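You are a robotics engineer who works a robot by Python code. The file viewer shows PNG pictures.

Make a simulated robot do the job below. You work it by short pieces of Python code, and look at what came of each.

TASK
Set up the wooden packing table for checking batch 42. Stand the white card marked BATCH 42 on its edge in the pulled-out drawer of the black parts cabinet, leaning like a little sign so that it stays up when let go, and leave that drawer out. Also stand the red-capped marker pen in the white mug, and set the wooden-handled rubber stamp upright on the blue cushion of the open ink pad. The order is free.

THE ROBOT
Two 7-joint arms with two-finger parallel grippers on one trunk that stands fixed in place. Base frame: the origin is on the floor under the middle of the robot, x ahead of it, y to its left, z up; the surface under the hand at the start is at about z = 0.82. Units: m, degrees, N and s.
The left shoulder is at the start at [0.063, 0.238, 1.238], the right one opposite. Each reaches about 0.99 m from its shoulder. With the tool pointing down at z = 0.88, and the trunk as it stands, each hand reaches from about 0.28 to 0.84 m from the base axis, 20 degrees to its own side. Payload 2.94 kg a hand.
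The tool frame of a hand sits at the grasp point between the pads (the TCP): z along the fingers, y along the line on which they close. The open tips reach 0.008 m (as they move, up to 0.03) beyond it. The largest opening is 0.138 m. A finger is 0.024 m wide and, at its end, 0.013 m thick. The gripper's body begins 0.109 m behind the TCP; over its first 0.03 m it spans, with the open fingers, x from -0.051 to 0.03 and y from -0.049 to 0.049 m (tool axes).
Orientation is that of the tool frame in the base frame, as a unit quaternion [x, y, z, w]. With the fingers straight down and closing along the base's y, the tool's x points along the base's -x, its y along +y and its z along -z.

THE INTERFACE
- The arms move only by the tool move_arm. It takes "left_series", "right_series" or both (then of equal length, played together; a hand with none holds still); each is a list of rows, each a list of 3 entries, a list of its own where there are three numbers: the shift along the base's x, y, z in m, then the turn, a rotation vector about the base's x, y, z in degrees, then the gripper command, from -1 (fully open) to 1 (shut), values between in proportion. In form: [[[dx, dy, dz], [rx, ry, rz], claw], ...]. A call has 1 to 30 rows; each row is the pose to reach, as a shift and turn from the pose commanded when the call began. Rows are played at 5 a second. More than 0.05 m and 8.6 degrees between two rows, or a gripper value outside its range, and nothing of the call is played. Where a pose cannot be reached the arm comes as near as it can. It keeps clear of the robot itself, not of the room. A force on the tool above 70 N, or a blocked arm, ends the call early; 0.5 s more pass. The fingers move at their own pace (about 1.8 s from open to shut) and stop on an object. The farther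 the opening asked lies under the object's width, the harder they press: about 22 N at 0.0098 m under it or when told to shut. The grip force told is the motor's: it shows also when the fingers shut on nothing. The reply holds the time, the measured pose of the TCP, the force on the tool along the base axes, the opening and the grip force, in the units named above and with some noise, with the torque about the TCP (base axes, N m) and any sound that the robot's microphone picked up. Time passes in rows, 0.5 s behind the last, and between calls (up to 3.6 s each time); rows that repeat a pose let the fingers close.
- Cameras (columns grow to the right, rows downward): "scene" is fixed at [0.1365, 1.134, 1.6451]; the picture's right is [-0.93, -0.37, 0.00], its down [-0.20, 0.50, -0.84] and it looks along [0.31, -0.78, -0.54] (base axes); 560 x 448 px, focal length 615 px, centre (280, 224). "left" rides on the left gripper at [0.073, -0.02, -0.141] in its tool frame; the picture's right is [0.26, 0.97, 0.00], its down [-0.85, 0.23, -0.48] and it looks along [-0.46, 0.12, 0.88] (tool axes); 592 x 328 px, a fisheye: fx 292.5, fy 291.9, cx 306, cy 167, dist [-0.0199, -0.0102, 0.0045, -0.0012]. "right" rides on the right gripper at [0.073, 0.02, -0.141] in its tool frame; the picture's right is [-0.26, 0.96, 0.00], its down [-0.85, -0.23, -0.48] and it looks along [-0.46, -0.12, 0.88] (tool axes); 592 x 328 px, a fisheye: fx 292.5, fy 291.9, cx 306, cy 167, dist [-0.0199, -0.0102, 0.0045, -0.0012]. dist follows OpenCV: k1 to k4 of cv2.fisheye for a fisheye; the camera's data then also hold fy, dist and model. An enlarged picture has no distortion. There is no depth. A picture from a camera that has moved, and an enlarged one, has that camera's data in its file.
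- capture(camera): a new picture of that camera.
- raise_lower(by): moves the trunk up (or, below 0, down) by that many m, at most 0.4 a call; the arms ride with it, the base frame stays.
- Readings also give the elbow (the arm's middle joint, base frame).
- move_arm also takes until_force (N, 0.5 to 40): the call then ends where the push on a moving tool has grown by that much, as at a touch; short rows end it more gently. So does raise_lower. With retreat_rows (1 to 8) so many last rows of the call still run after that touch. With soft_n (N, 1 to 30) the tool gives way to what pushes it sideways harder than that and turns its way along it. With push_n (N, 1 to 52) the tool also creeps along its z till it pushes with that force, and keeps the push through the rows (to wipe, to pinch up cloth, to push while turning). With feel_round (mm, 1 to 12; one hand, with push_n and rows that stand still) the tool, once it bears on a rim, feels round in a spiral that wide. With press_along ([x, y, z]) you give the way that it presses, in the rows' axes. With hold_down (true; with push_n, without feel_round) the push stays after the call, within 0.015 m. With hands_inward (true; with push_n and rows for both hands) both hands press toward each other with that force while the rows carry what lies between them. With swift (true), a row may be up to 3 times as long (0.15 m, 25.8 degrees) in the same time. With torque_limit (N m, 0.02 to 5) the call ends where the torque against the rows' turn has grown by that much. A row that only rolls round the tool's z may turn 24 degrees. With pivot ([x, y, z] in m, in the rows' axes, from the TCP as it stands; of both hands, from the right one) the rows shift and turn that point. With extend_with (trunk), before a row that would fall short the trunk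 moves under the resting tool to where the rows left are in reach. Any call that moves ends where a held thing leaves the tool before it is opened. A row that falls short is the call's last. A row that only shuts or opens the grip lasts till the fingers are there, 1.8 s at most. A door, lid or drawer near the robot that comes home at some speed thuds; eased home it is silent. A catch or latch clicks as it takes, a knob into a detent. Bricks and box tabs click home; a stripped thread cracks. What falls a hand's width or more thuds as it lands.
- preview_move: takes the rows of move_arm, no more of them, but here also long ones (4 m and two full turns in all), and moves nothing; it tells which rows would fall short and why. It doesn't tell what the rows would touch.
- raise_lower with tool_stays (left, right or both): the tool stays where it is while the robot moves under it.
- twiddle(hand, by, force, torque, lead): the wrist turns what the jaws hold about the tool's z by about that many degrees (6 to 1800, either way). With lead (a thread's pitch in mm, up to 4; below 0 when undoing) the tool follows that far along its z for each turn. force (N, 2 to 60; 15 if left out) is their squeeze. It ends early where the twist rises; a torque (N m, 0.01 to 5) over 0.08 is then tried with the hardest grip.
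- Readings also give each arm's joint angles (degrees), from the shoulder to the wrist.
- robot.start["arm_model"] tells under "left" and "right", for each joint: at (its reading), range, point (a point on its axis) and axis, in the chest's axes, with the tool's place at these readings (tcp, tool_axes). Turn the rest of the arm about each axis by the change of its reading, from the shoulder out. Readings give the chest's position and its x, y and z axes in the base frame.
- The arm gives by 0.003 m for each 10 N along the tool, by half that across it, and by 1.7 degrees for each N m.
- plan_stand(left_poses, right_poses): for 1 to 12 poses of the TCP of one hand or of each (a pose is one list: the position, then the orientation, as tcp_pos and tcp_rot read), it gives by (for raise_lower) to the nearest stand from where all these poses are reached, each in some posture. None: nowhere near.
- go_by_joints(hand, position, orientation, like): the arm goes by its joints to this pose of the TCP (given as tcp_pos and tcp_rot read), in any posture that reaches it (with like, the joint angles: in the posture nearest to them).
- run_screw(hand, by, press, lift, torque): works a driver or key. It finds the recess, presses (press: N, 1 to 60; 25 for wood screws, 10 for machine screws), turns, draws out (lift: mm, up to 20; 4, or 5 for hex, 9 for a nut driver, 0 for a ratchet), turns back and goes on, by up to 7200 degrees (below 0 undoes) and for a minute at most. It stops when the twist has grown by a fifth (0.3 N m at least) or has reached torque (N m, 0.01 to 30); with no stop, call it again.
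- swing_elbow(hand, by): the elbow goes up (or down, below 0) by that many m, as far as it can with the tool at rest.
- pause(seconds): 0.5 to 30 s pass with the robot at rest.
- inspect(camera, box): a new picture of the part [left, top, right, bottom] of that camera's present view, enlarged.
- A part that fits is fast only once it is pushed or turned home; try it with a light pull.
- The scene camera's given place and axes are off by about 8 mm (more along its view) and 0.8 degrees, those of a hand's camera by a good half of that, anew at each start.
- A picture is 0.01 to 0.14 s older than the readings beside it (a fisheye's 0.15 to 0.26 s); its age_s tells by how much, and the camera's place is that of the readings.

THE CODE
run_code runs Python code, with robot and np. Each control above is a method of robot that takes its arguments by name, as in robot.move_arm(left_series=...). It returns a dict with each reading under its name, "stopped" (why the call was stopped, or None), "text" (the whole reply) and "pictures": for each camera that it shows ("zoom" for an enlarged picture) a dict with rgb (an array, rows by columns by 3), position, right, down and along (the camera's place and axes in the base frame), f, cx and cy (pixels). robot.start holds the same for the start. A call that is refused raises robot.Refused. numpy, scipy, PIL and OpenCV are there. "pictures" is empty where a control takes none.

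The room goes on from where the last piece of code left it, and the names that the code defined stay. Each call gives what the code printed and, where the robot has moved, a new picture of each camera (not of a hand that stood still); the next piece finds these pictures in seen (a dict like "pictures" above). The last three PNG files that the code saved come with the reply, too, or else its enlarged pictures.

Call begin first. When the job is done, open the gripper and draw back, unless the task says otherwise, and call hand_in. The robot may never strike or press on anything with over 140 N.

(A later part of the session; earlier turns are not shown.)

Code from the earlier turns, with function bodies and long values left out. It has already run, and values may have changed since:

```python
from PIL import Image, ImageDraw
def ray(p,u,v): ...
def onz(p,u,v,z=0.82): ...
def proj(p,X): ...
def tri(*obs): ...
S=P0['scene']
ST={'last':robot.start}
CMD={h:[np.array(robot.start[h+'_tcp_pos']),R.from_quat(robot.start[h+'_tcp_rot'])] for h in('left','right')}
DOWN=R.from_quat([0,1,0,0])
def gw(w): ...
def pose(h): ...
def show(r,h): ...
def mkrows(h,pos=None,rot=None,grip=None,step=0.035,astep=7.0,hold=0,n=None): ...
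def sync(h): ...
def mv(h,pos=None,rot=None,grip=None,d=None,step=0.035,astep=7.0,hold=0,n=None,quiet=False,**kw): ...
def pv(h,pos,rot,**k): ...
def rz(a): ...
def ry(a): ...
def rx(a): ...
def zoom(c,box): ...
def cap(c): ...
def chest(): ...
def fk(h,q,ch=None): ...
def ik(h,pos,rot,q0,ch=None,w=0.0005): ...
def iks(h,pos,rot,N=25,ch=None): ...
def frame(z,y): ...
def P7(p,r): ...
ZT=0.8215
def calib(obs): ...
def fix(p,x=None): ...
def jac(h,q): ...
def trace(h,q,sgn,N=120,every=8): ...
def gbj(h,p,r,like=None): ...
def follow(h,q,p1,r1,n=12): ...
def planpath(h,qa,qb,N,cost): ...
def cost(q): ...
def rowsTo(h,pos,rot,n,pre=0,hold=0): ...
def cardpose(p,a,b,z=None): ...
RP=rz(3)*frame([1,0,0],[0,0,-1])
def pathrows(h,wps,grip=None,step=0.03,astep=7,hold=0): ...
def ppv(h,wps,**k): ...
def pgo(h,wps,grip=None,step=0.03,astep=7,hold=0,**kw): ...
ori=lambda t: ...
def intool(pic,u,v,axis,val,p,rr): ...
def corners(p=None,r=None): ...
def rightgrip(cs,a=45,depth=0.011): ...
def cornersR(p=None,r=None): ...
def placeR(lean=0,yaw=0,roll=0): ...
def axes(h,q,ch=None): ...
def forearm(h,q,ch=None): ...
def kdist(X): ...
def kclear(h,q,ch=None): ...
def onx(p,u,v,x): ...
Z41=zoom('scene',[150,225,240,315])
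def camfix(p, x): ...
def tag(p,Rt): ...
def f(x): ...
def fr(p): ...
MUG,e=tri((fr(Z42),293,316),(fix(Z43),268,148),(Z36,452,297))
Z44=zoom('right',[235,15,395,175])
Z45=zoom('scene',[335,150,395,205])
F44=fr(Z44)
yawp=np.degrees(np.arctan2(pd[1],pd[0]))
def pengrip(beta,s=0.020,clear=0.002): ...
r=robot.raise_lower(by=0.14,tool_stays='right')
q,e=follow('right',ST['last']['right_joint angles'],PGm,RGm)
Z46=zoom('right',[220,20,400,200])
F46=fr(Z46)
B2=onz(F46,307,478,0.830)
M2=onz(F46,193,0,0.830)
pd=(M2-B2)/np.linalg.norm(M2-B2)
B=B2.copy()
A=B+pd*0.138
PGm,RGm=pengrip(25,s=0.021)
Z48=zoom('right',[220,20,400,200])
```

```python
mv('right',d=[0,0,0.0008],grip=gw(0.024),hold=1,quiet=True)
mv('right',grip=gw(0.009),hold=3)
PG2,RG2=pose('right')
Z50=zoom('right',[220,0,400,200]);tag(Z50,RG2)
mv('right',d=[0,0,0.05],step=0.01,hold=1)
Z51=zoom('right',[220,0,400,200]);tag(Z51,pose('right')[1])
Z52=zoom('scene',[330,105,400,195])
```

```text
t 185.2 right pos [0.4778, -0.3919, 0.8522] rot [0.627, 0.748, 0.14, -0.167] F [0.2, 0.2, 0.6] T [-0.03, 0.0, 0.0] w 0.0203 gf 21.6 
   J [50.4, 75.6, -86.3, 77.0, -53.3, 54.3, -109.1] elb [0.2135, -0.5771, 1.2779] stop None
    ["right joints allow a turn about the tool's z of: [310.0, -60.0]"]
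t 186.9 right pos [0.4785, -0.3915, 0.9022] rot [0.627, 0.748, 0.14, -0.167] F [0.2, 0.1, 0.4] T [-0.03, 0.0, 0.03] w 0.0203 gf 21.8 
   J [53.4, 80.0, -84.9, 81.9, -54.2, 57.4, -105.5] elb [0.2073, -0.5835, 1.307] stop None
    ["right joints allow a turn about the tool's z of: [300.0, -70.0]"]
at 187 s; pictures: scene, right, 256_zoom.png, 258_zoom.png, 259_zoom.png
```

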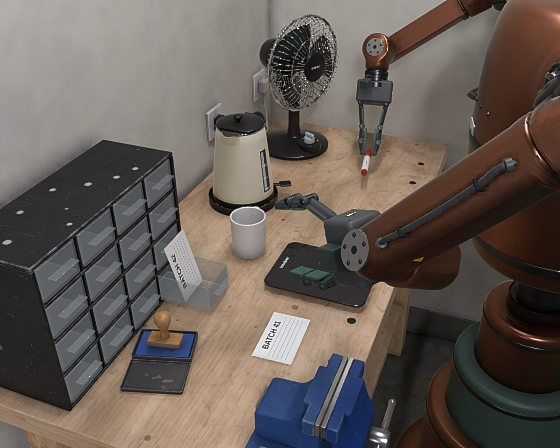

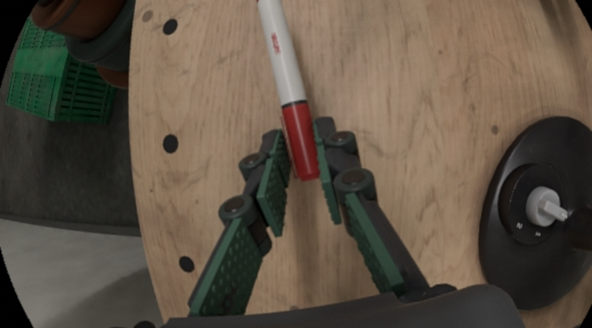

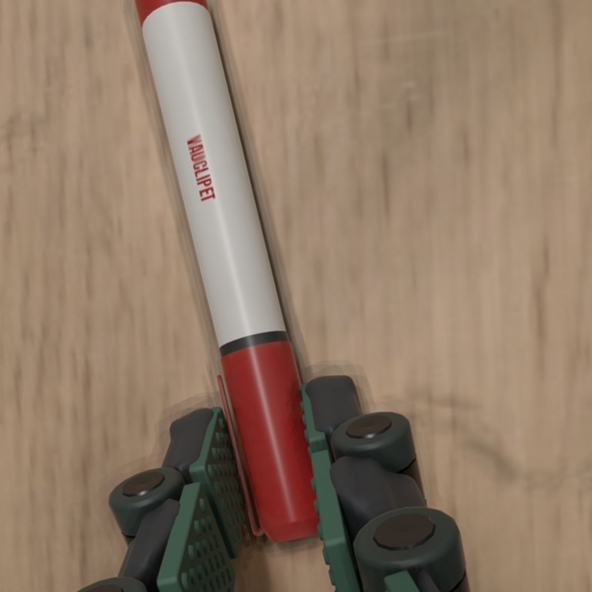

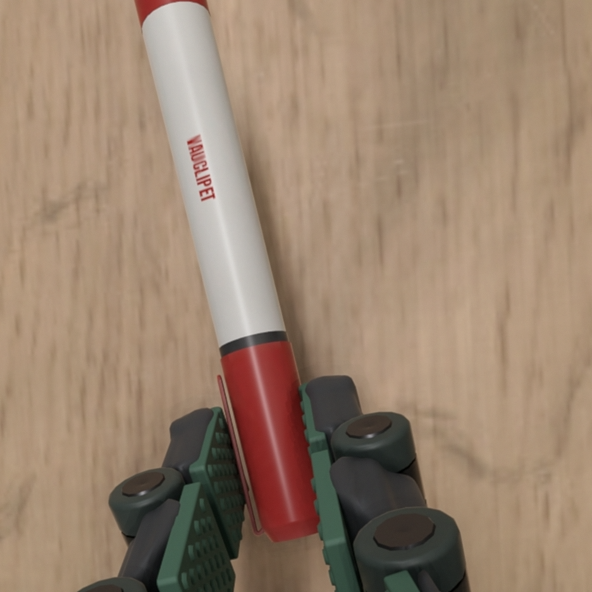

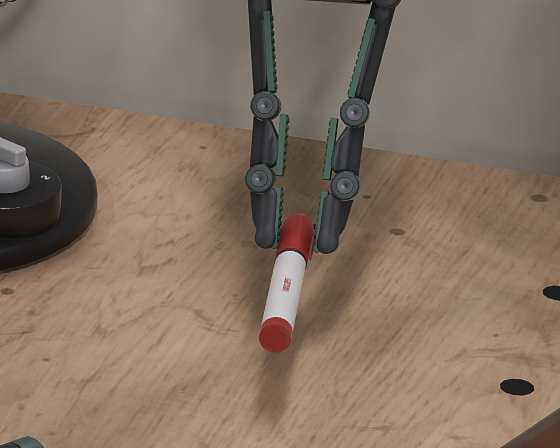

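```python
At=RG2.inv().apply(A-PG2);Bt=RG2.inv().apply(B-PG2);print(At,Bt)
At[1]=Bt[1]=0.001
pt=(At-Bt)/np.linalg.norm(At-Bt);print(np.degrees(np.arccos(pt[2])))
psi=22;Rmug=rz(psi)*ry(-52)*DOWN
pw=Rmug.apply(pt);print(pw)
hd=np.array([np.cos(np.radians(psi)),np.sin(np.radians(psi)),0])
bot=np.array([MUG[0],MUG[1],0.829])-0.016*hd
Pfin=bot-Rmug.apply(At);Pabove=Pfin-pw*0.12
print(Pfin,Pabove,Pabove+Rmug.apply(At))
W=[([0.47,-0.30,1.03],rz(-70)*ry(0)*DOWN),([0.50,-0.12,1.10],rz(-25)*ry(-28)*DOWN),([0.56,0.03,1.11],rz(12)*ry(-48)*DOWN)]
t=ppv('right',W)
q=ST['last']['right_joint angles']
for p,r_ in W+[(Pabove,Rmug),(Pfin,Rmug)]:
    q,e=follow('right',q,p,r_);print(np.round(q),round(e,4),fk('right',q)[2][3],kclear('right',q),'pen end',p+r_.apply(At))
```

```text
[0.103  0.0024 0.0729] [-0.0219  0.0021  0.0142]
64.82780419536766
[-0.2059 -0.0832 -0.975 ]
[0.6193 0.0805 0.955 ] [0.644  0.0905 1.072 ] [0.6381 0.0892 0.946 ]
20 rows
every row is in reach
[ 79.  78. -87. 107. -85.  72. -66.] 0.0 [ 0.2555 -0.5531  1.3894] (np.float64(0.35385447667806563), np.float64(0.355733740918625), array([ 0.5154, -0.3471,  1.287 ])) pen end [ 0.4357 -0.2029  0.9571]
[  98.   51.  -88.  116. -107.   86.  -68.] 0.0 [ 0.3784 -0.399   1.4348] (np.float64(0.38384876836654697), np.float64(0.3807578501758788), array([ 0.4497, -0.0688,  1.3553])) pen end [ 0.4491 -0.0951  0.9873]
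[ 101.   38.  -91.  115. -132.   72.  -81.] 0.0 [ 0.4056 -0.322   1.4338] (np.float64(0.3984059436703737), np.float64(0.4050934112354456), array([0.4135, 0.0091, 1.33  ])) pen end [0.5454 0.0279 0.9847]
[  97.   32.  -93.   97. -139.   55.  -92.] 0.0 [ 0.419  -0.292   1.3933] (np.float64(0.31932327203937944), np.float64(0.32894527120705636), array([0.4944, 0.0279, 1.2818])) pen end [0.6381 0.0892 0.946 ]
[  86.   27.  -97.   97. -155.   57.  -83.] 0.0 [ 0.4223 -0.2854  1.31  ] (np.float64(0.2607852384352867), np.float64(0.2677497275402636), array([0.4659, 0.0267, 1.1645])) pen end [0.6134 0.0792 0.829 ]
at 187 s; pictures: scene
```

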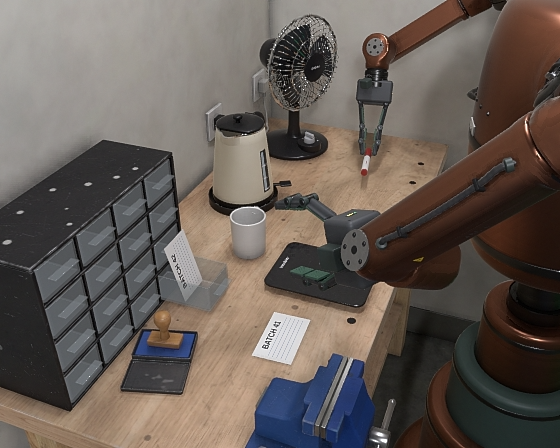

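```python
mv('right',d=[0,0.02,0.06],quiet=True)
pgo('right',W,step=0.025,astep=6)
Pab=np.array([MUG[0]+0.002,MUG[1],0.94])-Rmug.apply(At)
ppv('right',[(Pab,Rmug),(Pfin,Rmug)])
mv('right',Pab,Rmug,step=0.015,hold=2)
Z53=zoom('right',[170,0,400,200]);tag(Z53,pose('right')[1])
Z54=zoom('scene',[190,120,320,270])
mv('left',rot=rz(-20)*CMD['left'][1],quiet=True)
L13=cap('left');uv=proj(L13,[MUG[0],MUG[1],0.95]);print(uv)
Z55=zoom('left',[uv[0]-70,max(0,uv[1]-50),uv[0]+70,max(0,uv[1]-50)+100])
```

```text
t 192.7 right pos [0.5609, 0.0313, 1.1097] rot [-0.096, 0.908, 0.043, 0.406] F [0.7, 0.1, -0.4] T [0.0, -0.02, 0.01] w 0.0203 gf 21.9 
   J [101.5, 38.3, -91.0, 114.9, -132.4, 72.0, -80.7] elb [0.4039, -0.3197, 1.4373] stop None
    ["right joints allow a turn about the tool's z of: [300.0, -200.0]"]
8 rows
every row is in reach
t 194.7 right pos [0.6381, 0.0867, 1.0654] rot [-0.171, 0.882, 0.084, 0.431] F [0.5, -0.4, 0.0] T [0.04, 0.01, -0.02] w 0.0203 gf 22.0 
   J [96.4, 32.4, -93.7, 99.2, -140.9, 55.9, -89.9] elb [0.4188, -0.2961, 1.389] stop None
    ["right joints allow a turn about the tool's z of: [320.0, -170.0]"]
[303.2155  53.9683]
at 196 s; pictures: scene, right, left, 267_zoom.png, 268_zoom.png, 271_zoom.png
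```

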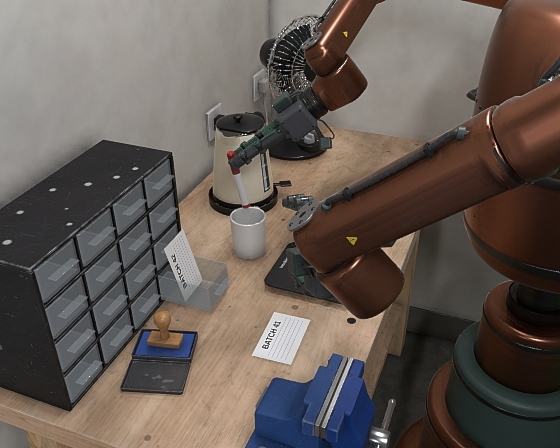

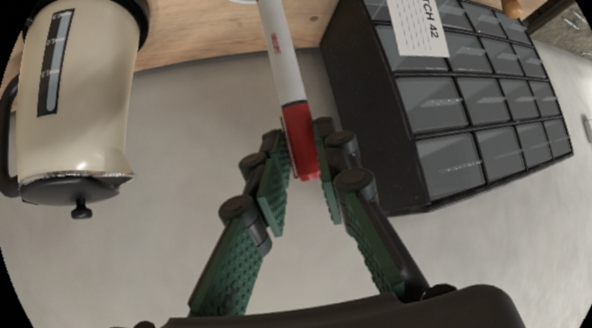

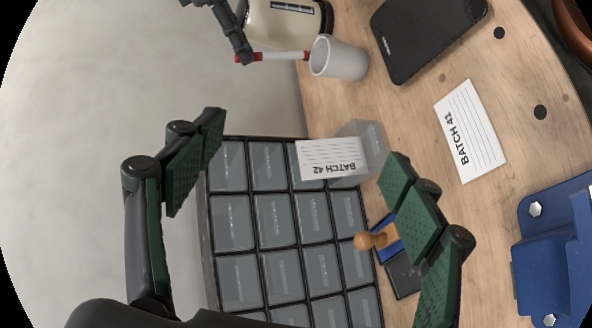

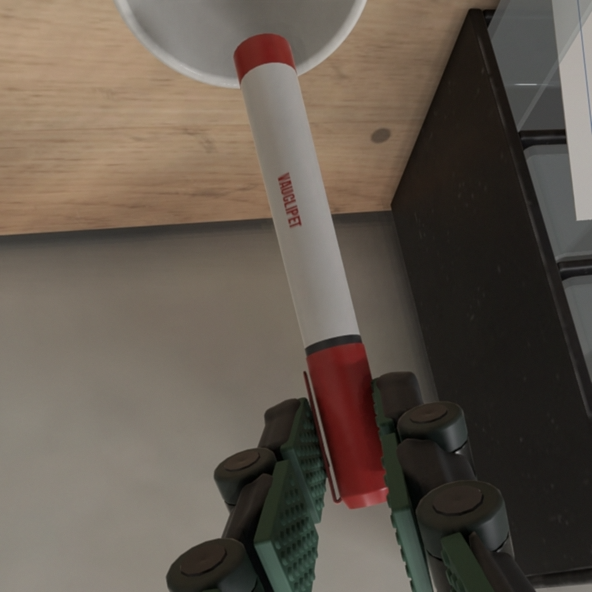

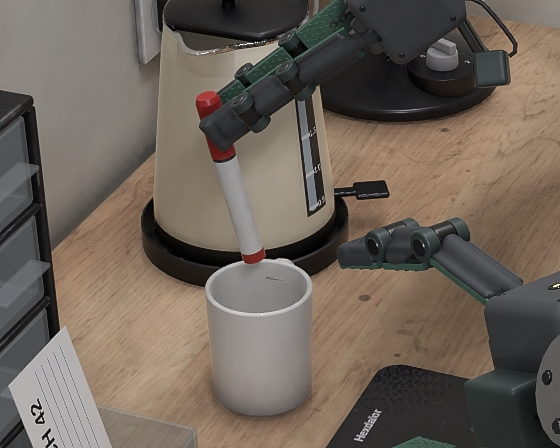

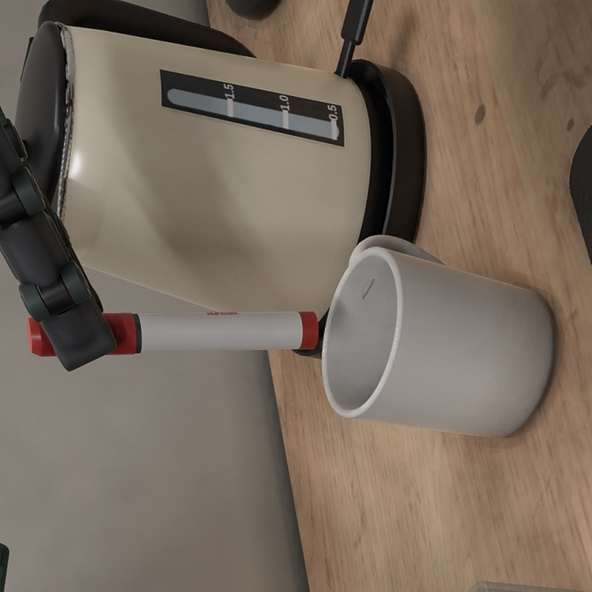

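```python
F54=fix(Z54)
E,e1=tri((Z55,316,331),(F54,255,260));M,e2=tri((Z55,363,333),(F54,259,288));print(E,e1,M,e2)
p,rr=pose('right');Em=p+rr.apply(At);print('model',Em)
off=(E-Em)-(M-MUG);off[2]=0;print(off)
Pf=Pfin-np.clip(off,-0.005,0.005)
mv('right',Pf-pw*0.02,Rmug,step=0.005,until_force=2.5,hold=1)
Z56=zoom('scene',[200,160,310,270])
r=mv('right',Pf+pw*0.008,Rmug,step=0.001,until_force=1.8)
p,rr=pose('right');print('pen end',p+rr.apply(At))
Z57=zoom('scene',[200,160,310,270])
Z58=zoom('left',[uv[0]-50,max(0,uv[1]-50),uv[0]+80,max(0,uv[1]-50)+100])
```

```text
[0.6324 0.0811 0.9383] [0.0007, 0.0007] [0.6324 0.0761 0.9106] [0.0008, 0.0008]
model [0.632  0.0858 0.9394]
[-0.0037  0.0045  0.    ]
t 200.1 right pos [0.6272, 0.0762, 0.9745] rot [-0.171, 0.882, 0.084, 0.431] F [0.5, -1.1, -0.7] T [0.0, 0.0, -0.01] w 0.0203 gf 21.8 
   J [87.8, 28.8, -96.7, 97.4, -152.6, 56.0, -84.5] elb [0.4245, -0.2861, 1.3289] stop None
    ["right joints allow a turn about the tool's z of: [300.0, -160.0]"]
t 205.6 right pos [0.6239, 0.0747, 0.9528] rot [-0.17, 0.882, 0.082, 0.432] F [0.8, -0.7, 1.6] T [-0.06, -0.01, 0.01] w 0.0203 gf 22.3 
   J [85.7, 27.8, -97.4, 96.9, -155.3, 56.2, -83.3] elb [0.4213, -0.2885, 1.3086] stop stopped in row 25 (right hand): the force on the tool changed by as much as was asked; the commanded pose now lies on the row's line, as far along as the tool got
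    ["right joints allow a turn about the tool's z of: [290.0, -160.0]", "stopped in row 25 (right hand): the force on the tool changed by as much as was asked; the commanded pose now lies on the row's line, as far along as the tool got"]
pen end [0.6185 0.0733 0.8267]
at 206 s; pictures: scene, right, 274_zoom.png, 276_zoom.png, 277_zoom.png
```

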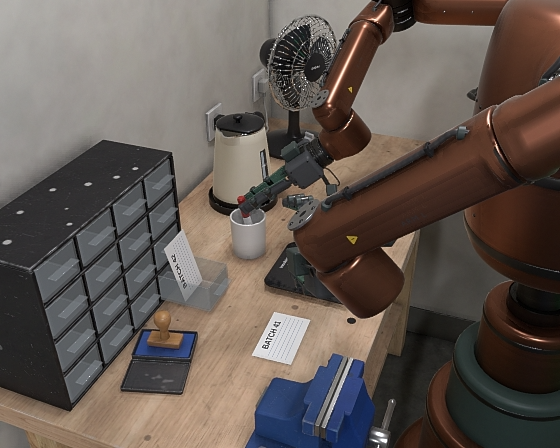

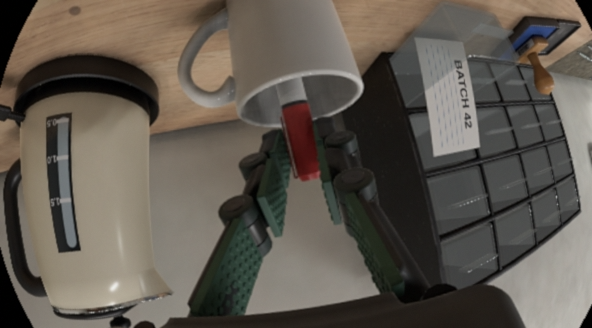

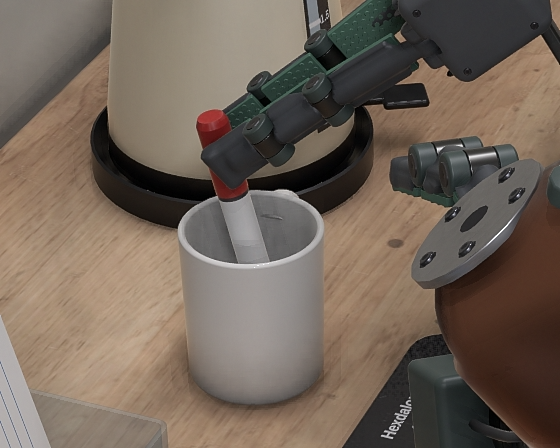

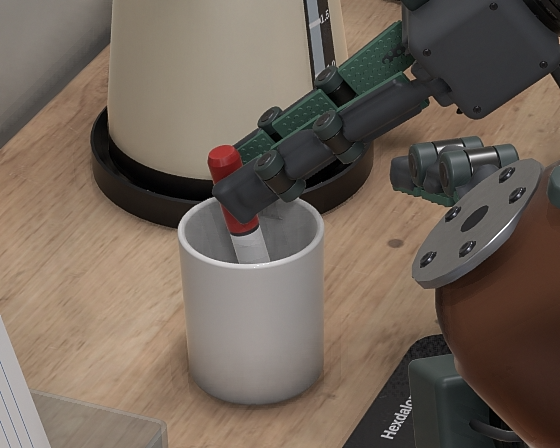

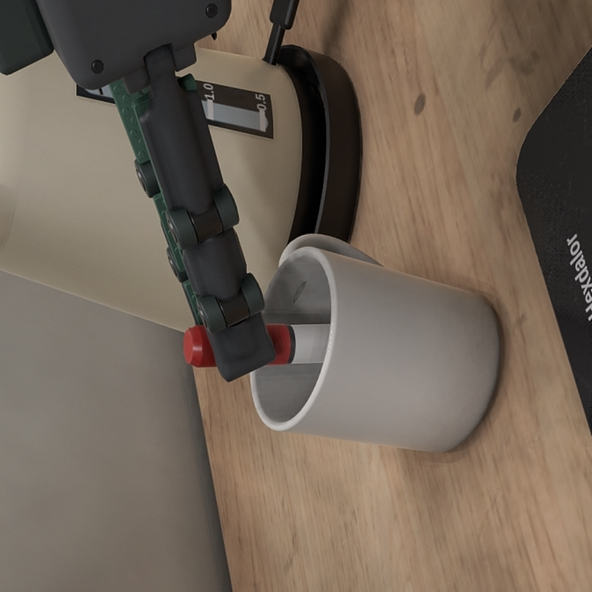

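```python
mv('right',grip=gw(0.032),hold=4)
zr=CMD['right'][1].apply([0,0,1])
mv('right',d=-0.05*zr+[0,0,0.005],step=0.008,quiet=True)
mv('right',d=[-0.06,-0.04,0.08],step=0.02,hold=2)
Z59=zoom('scene',[200,160,310,270])
Z60=zoom('left',[uv[0]-50,max(0,uv[1]-50),uv[0]+80,max(0,uv[1]-50)+100])
```

```text
t 207.0 right pos [0.6241, 0.0751, 0.9525] rot [-0.171, 0.882, 0.082, 0.431] F [0.1, 0.2, -0.2] T [0.01, 0.0, 0.02] w 0.0319 gf 0.0 
   J [85.7, 27.7, -97.4, 96.8, -155.3, 56.2, -83.4] elb [0.422, -0.2896, 1.3118] stop None
    ["right joints allow a turn about the tool's z of: [290.0, -160.0]"]
t 210.6 right pos [0.5259, 0.0212, 1.0697] rot [-0.171, 0.882, 0.082, 0.431] F [0.2, 0.0, 0.5] T [0.01, 0.0, -0.05] w 0.0319 gf 0.1 
   J [94.7, 41.6, -92.9, 125.0, -147.3, 70.0, -80.0] elb [0.4042, -0.353, 1.3954] stop None
    ["right joints allow a turn about the tool's z of: [310.0, -180.0]"]
at 211 s; pictures: scene, right, 282_zoom.png, 283_zoom.png
```

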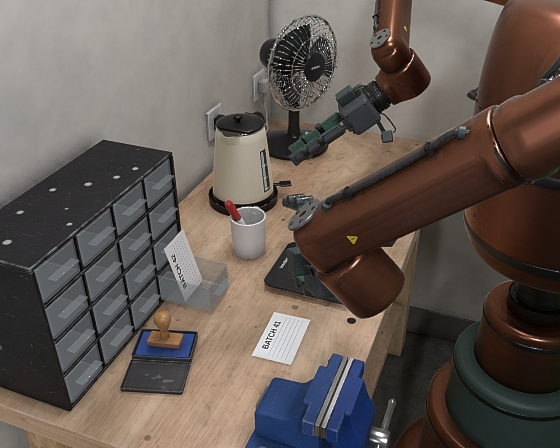

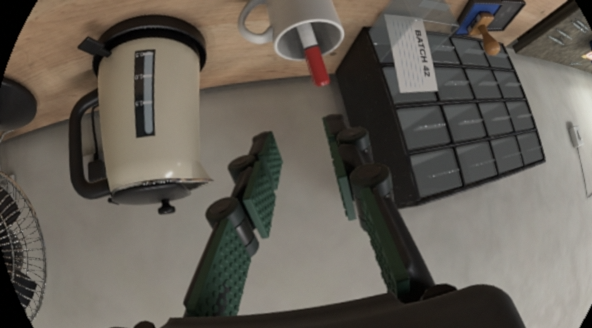

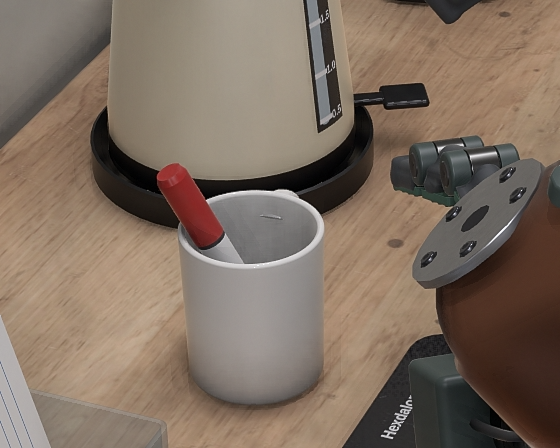

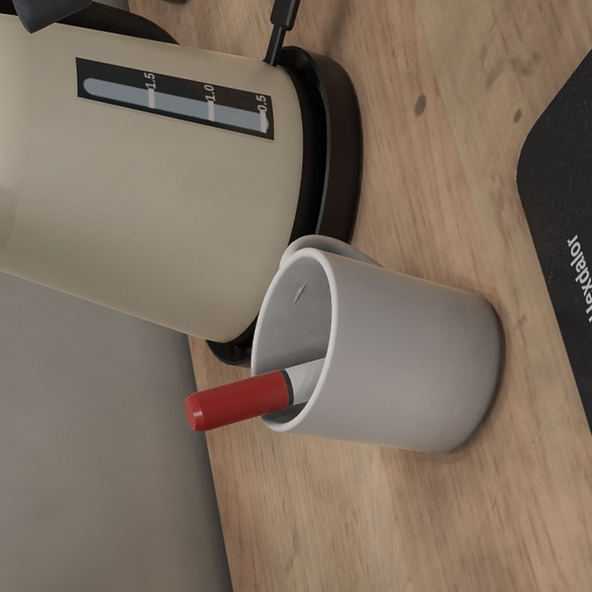

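```python
mv('right',[0.50,-0.08,1.18],rz(0)*ry(-25)*DOWN,grip=-1.0,quiet=True)
mv('left',[0.40,0.46,1.16],rz(-20)*ry(25)*RP,grip=-1.0,quiet=True)
r=robot.raise_lower(by=0.10);ST['last']=r;sync('left');sync('right')
r=robot.pause(seconds=6);ST['last']=r;show(r,'left');show(r,'right')
SF=cap('scene')
Z61=zoom('scene',[150,225,240,315])
print('card picture change since release',np.abs(Z61['rgb'].astype(int)-Z41['rgb'].astype(int)).mean())
F61=fix(Z61)
def ony(p,u,v,y):
    o,d=ray(p,u,v);return o+d*(y-o[1])/d[1]
t_=ony(F61,125,121,0.3115);b_=ony(F61,233,381,0.3115);print(t_,b_,'lean',np.degrees(np.arctan2(t_[0]-b_[0],t_[2]-b_[2])))
Z62=zoom('scene',[110,185,290,400])
d=np.abs(SF['rgb'].astype(int)-S['rgb'].astype(int)).max(2)
Image.fromarray(np.clip(d*3,0,255).astype(np.uint8)).save('diff.png')
Image.fromarray(Z61['rgb']).save('card.png');Image.fromarray(Z62['rgb']).save('all.png')
```

```text
t 221.7 left pos [0.3992, 0.4618, 1.2614] rot [-0.498, 0.682, -0.428, 0.323] F [0.1, -0.1, -0.9] T [-0.01, -0.01, 0.01] w 0.1381 gf 0.0 
   J [25.2, 135.2, -70.9, 127.4, -107.1, -30.0, -64.0] elb [-0.0212, 0.5358, 1.6572] stop None
t 221.7 right pos [0.4992, -0.0794, 1.2794] rot [-0.001, 0.977, 0.003, 0.214] F [0.0, -0.5, -0.2] T [0.03, 0.01, -0.01] w 0.1376 gf 0.2 
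   J [92.6, 54.1, -70.1, 114.2, -100.3, 86.9, -99.7] elb [0.3598, -0.4279, 1.5236] stop None
card picture change since release 6.633006483843538
[0.7047 0.3115 0.9576] [0.6689 0.3115 0.8366] lean 16.494147306811968
at 222 s; pictures: scene, right, left, diff.png, card.png, all.png
```

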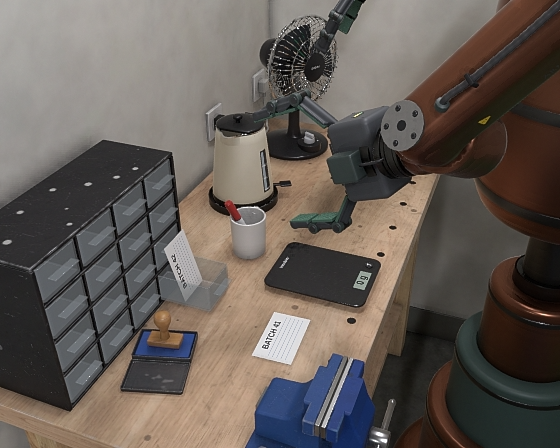

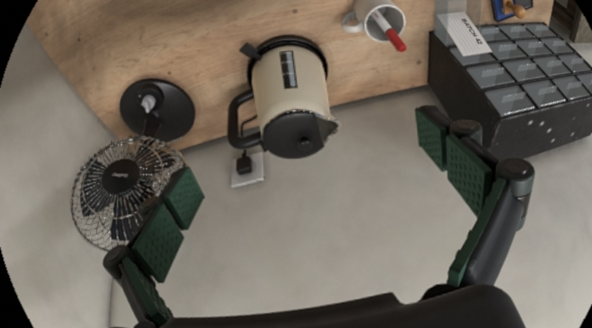

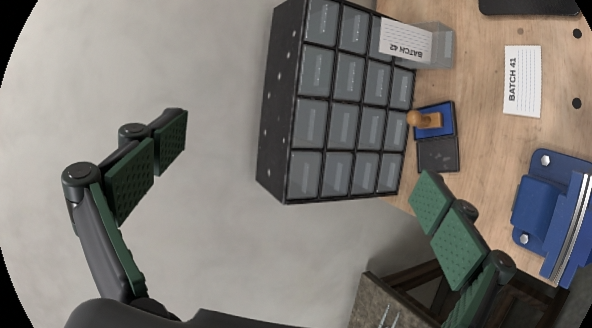

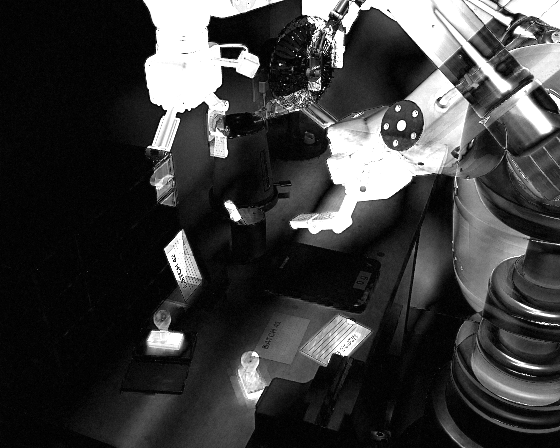

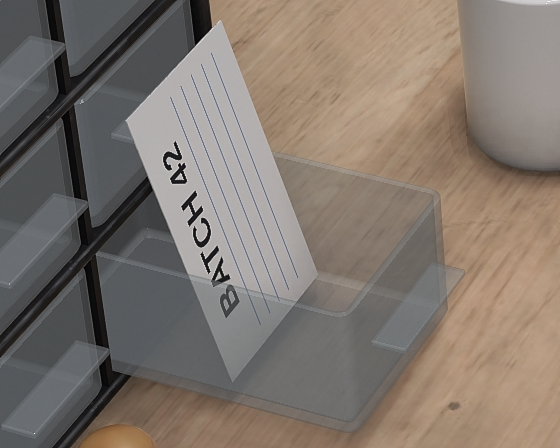

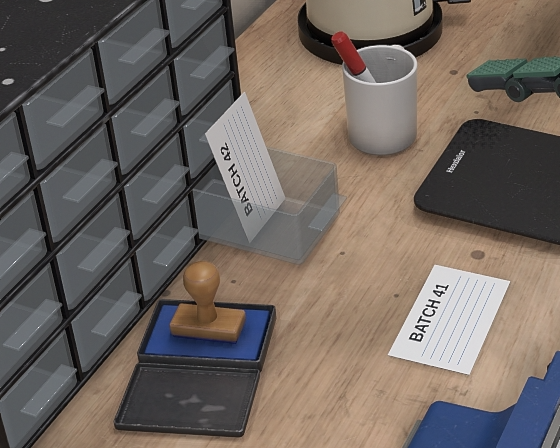

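Request:
hand_in()

```text
Handed in.
```

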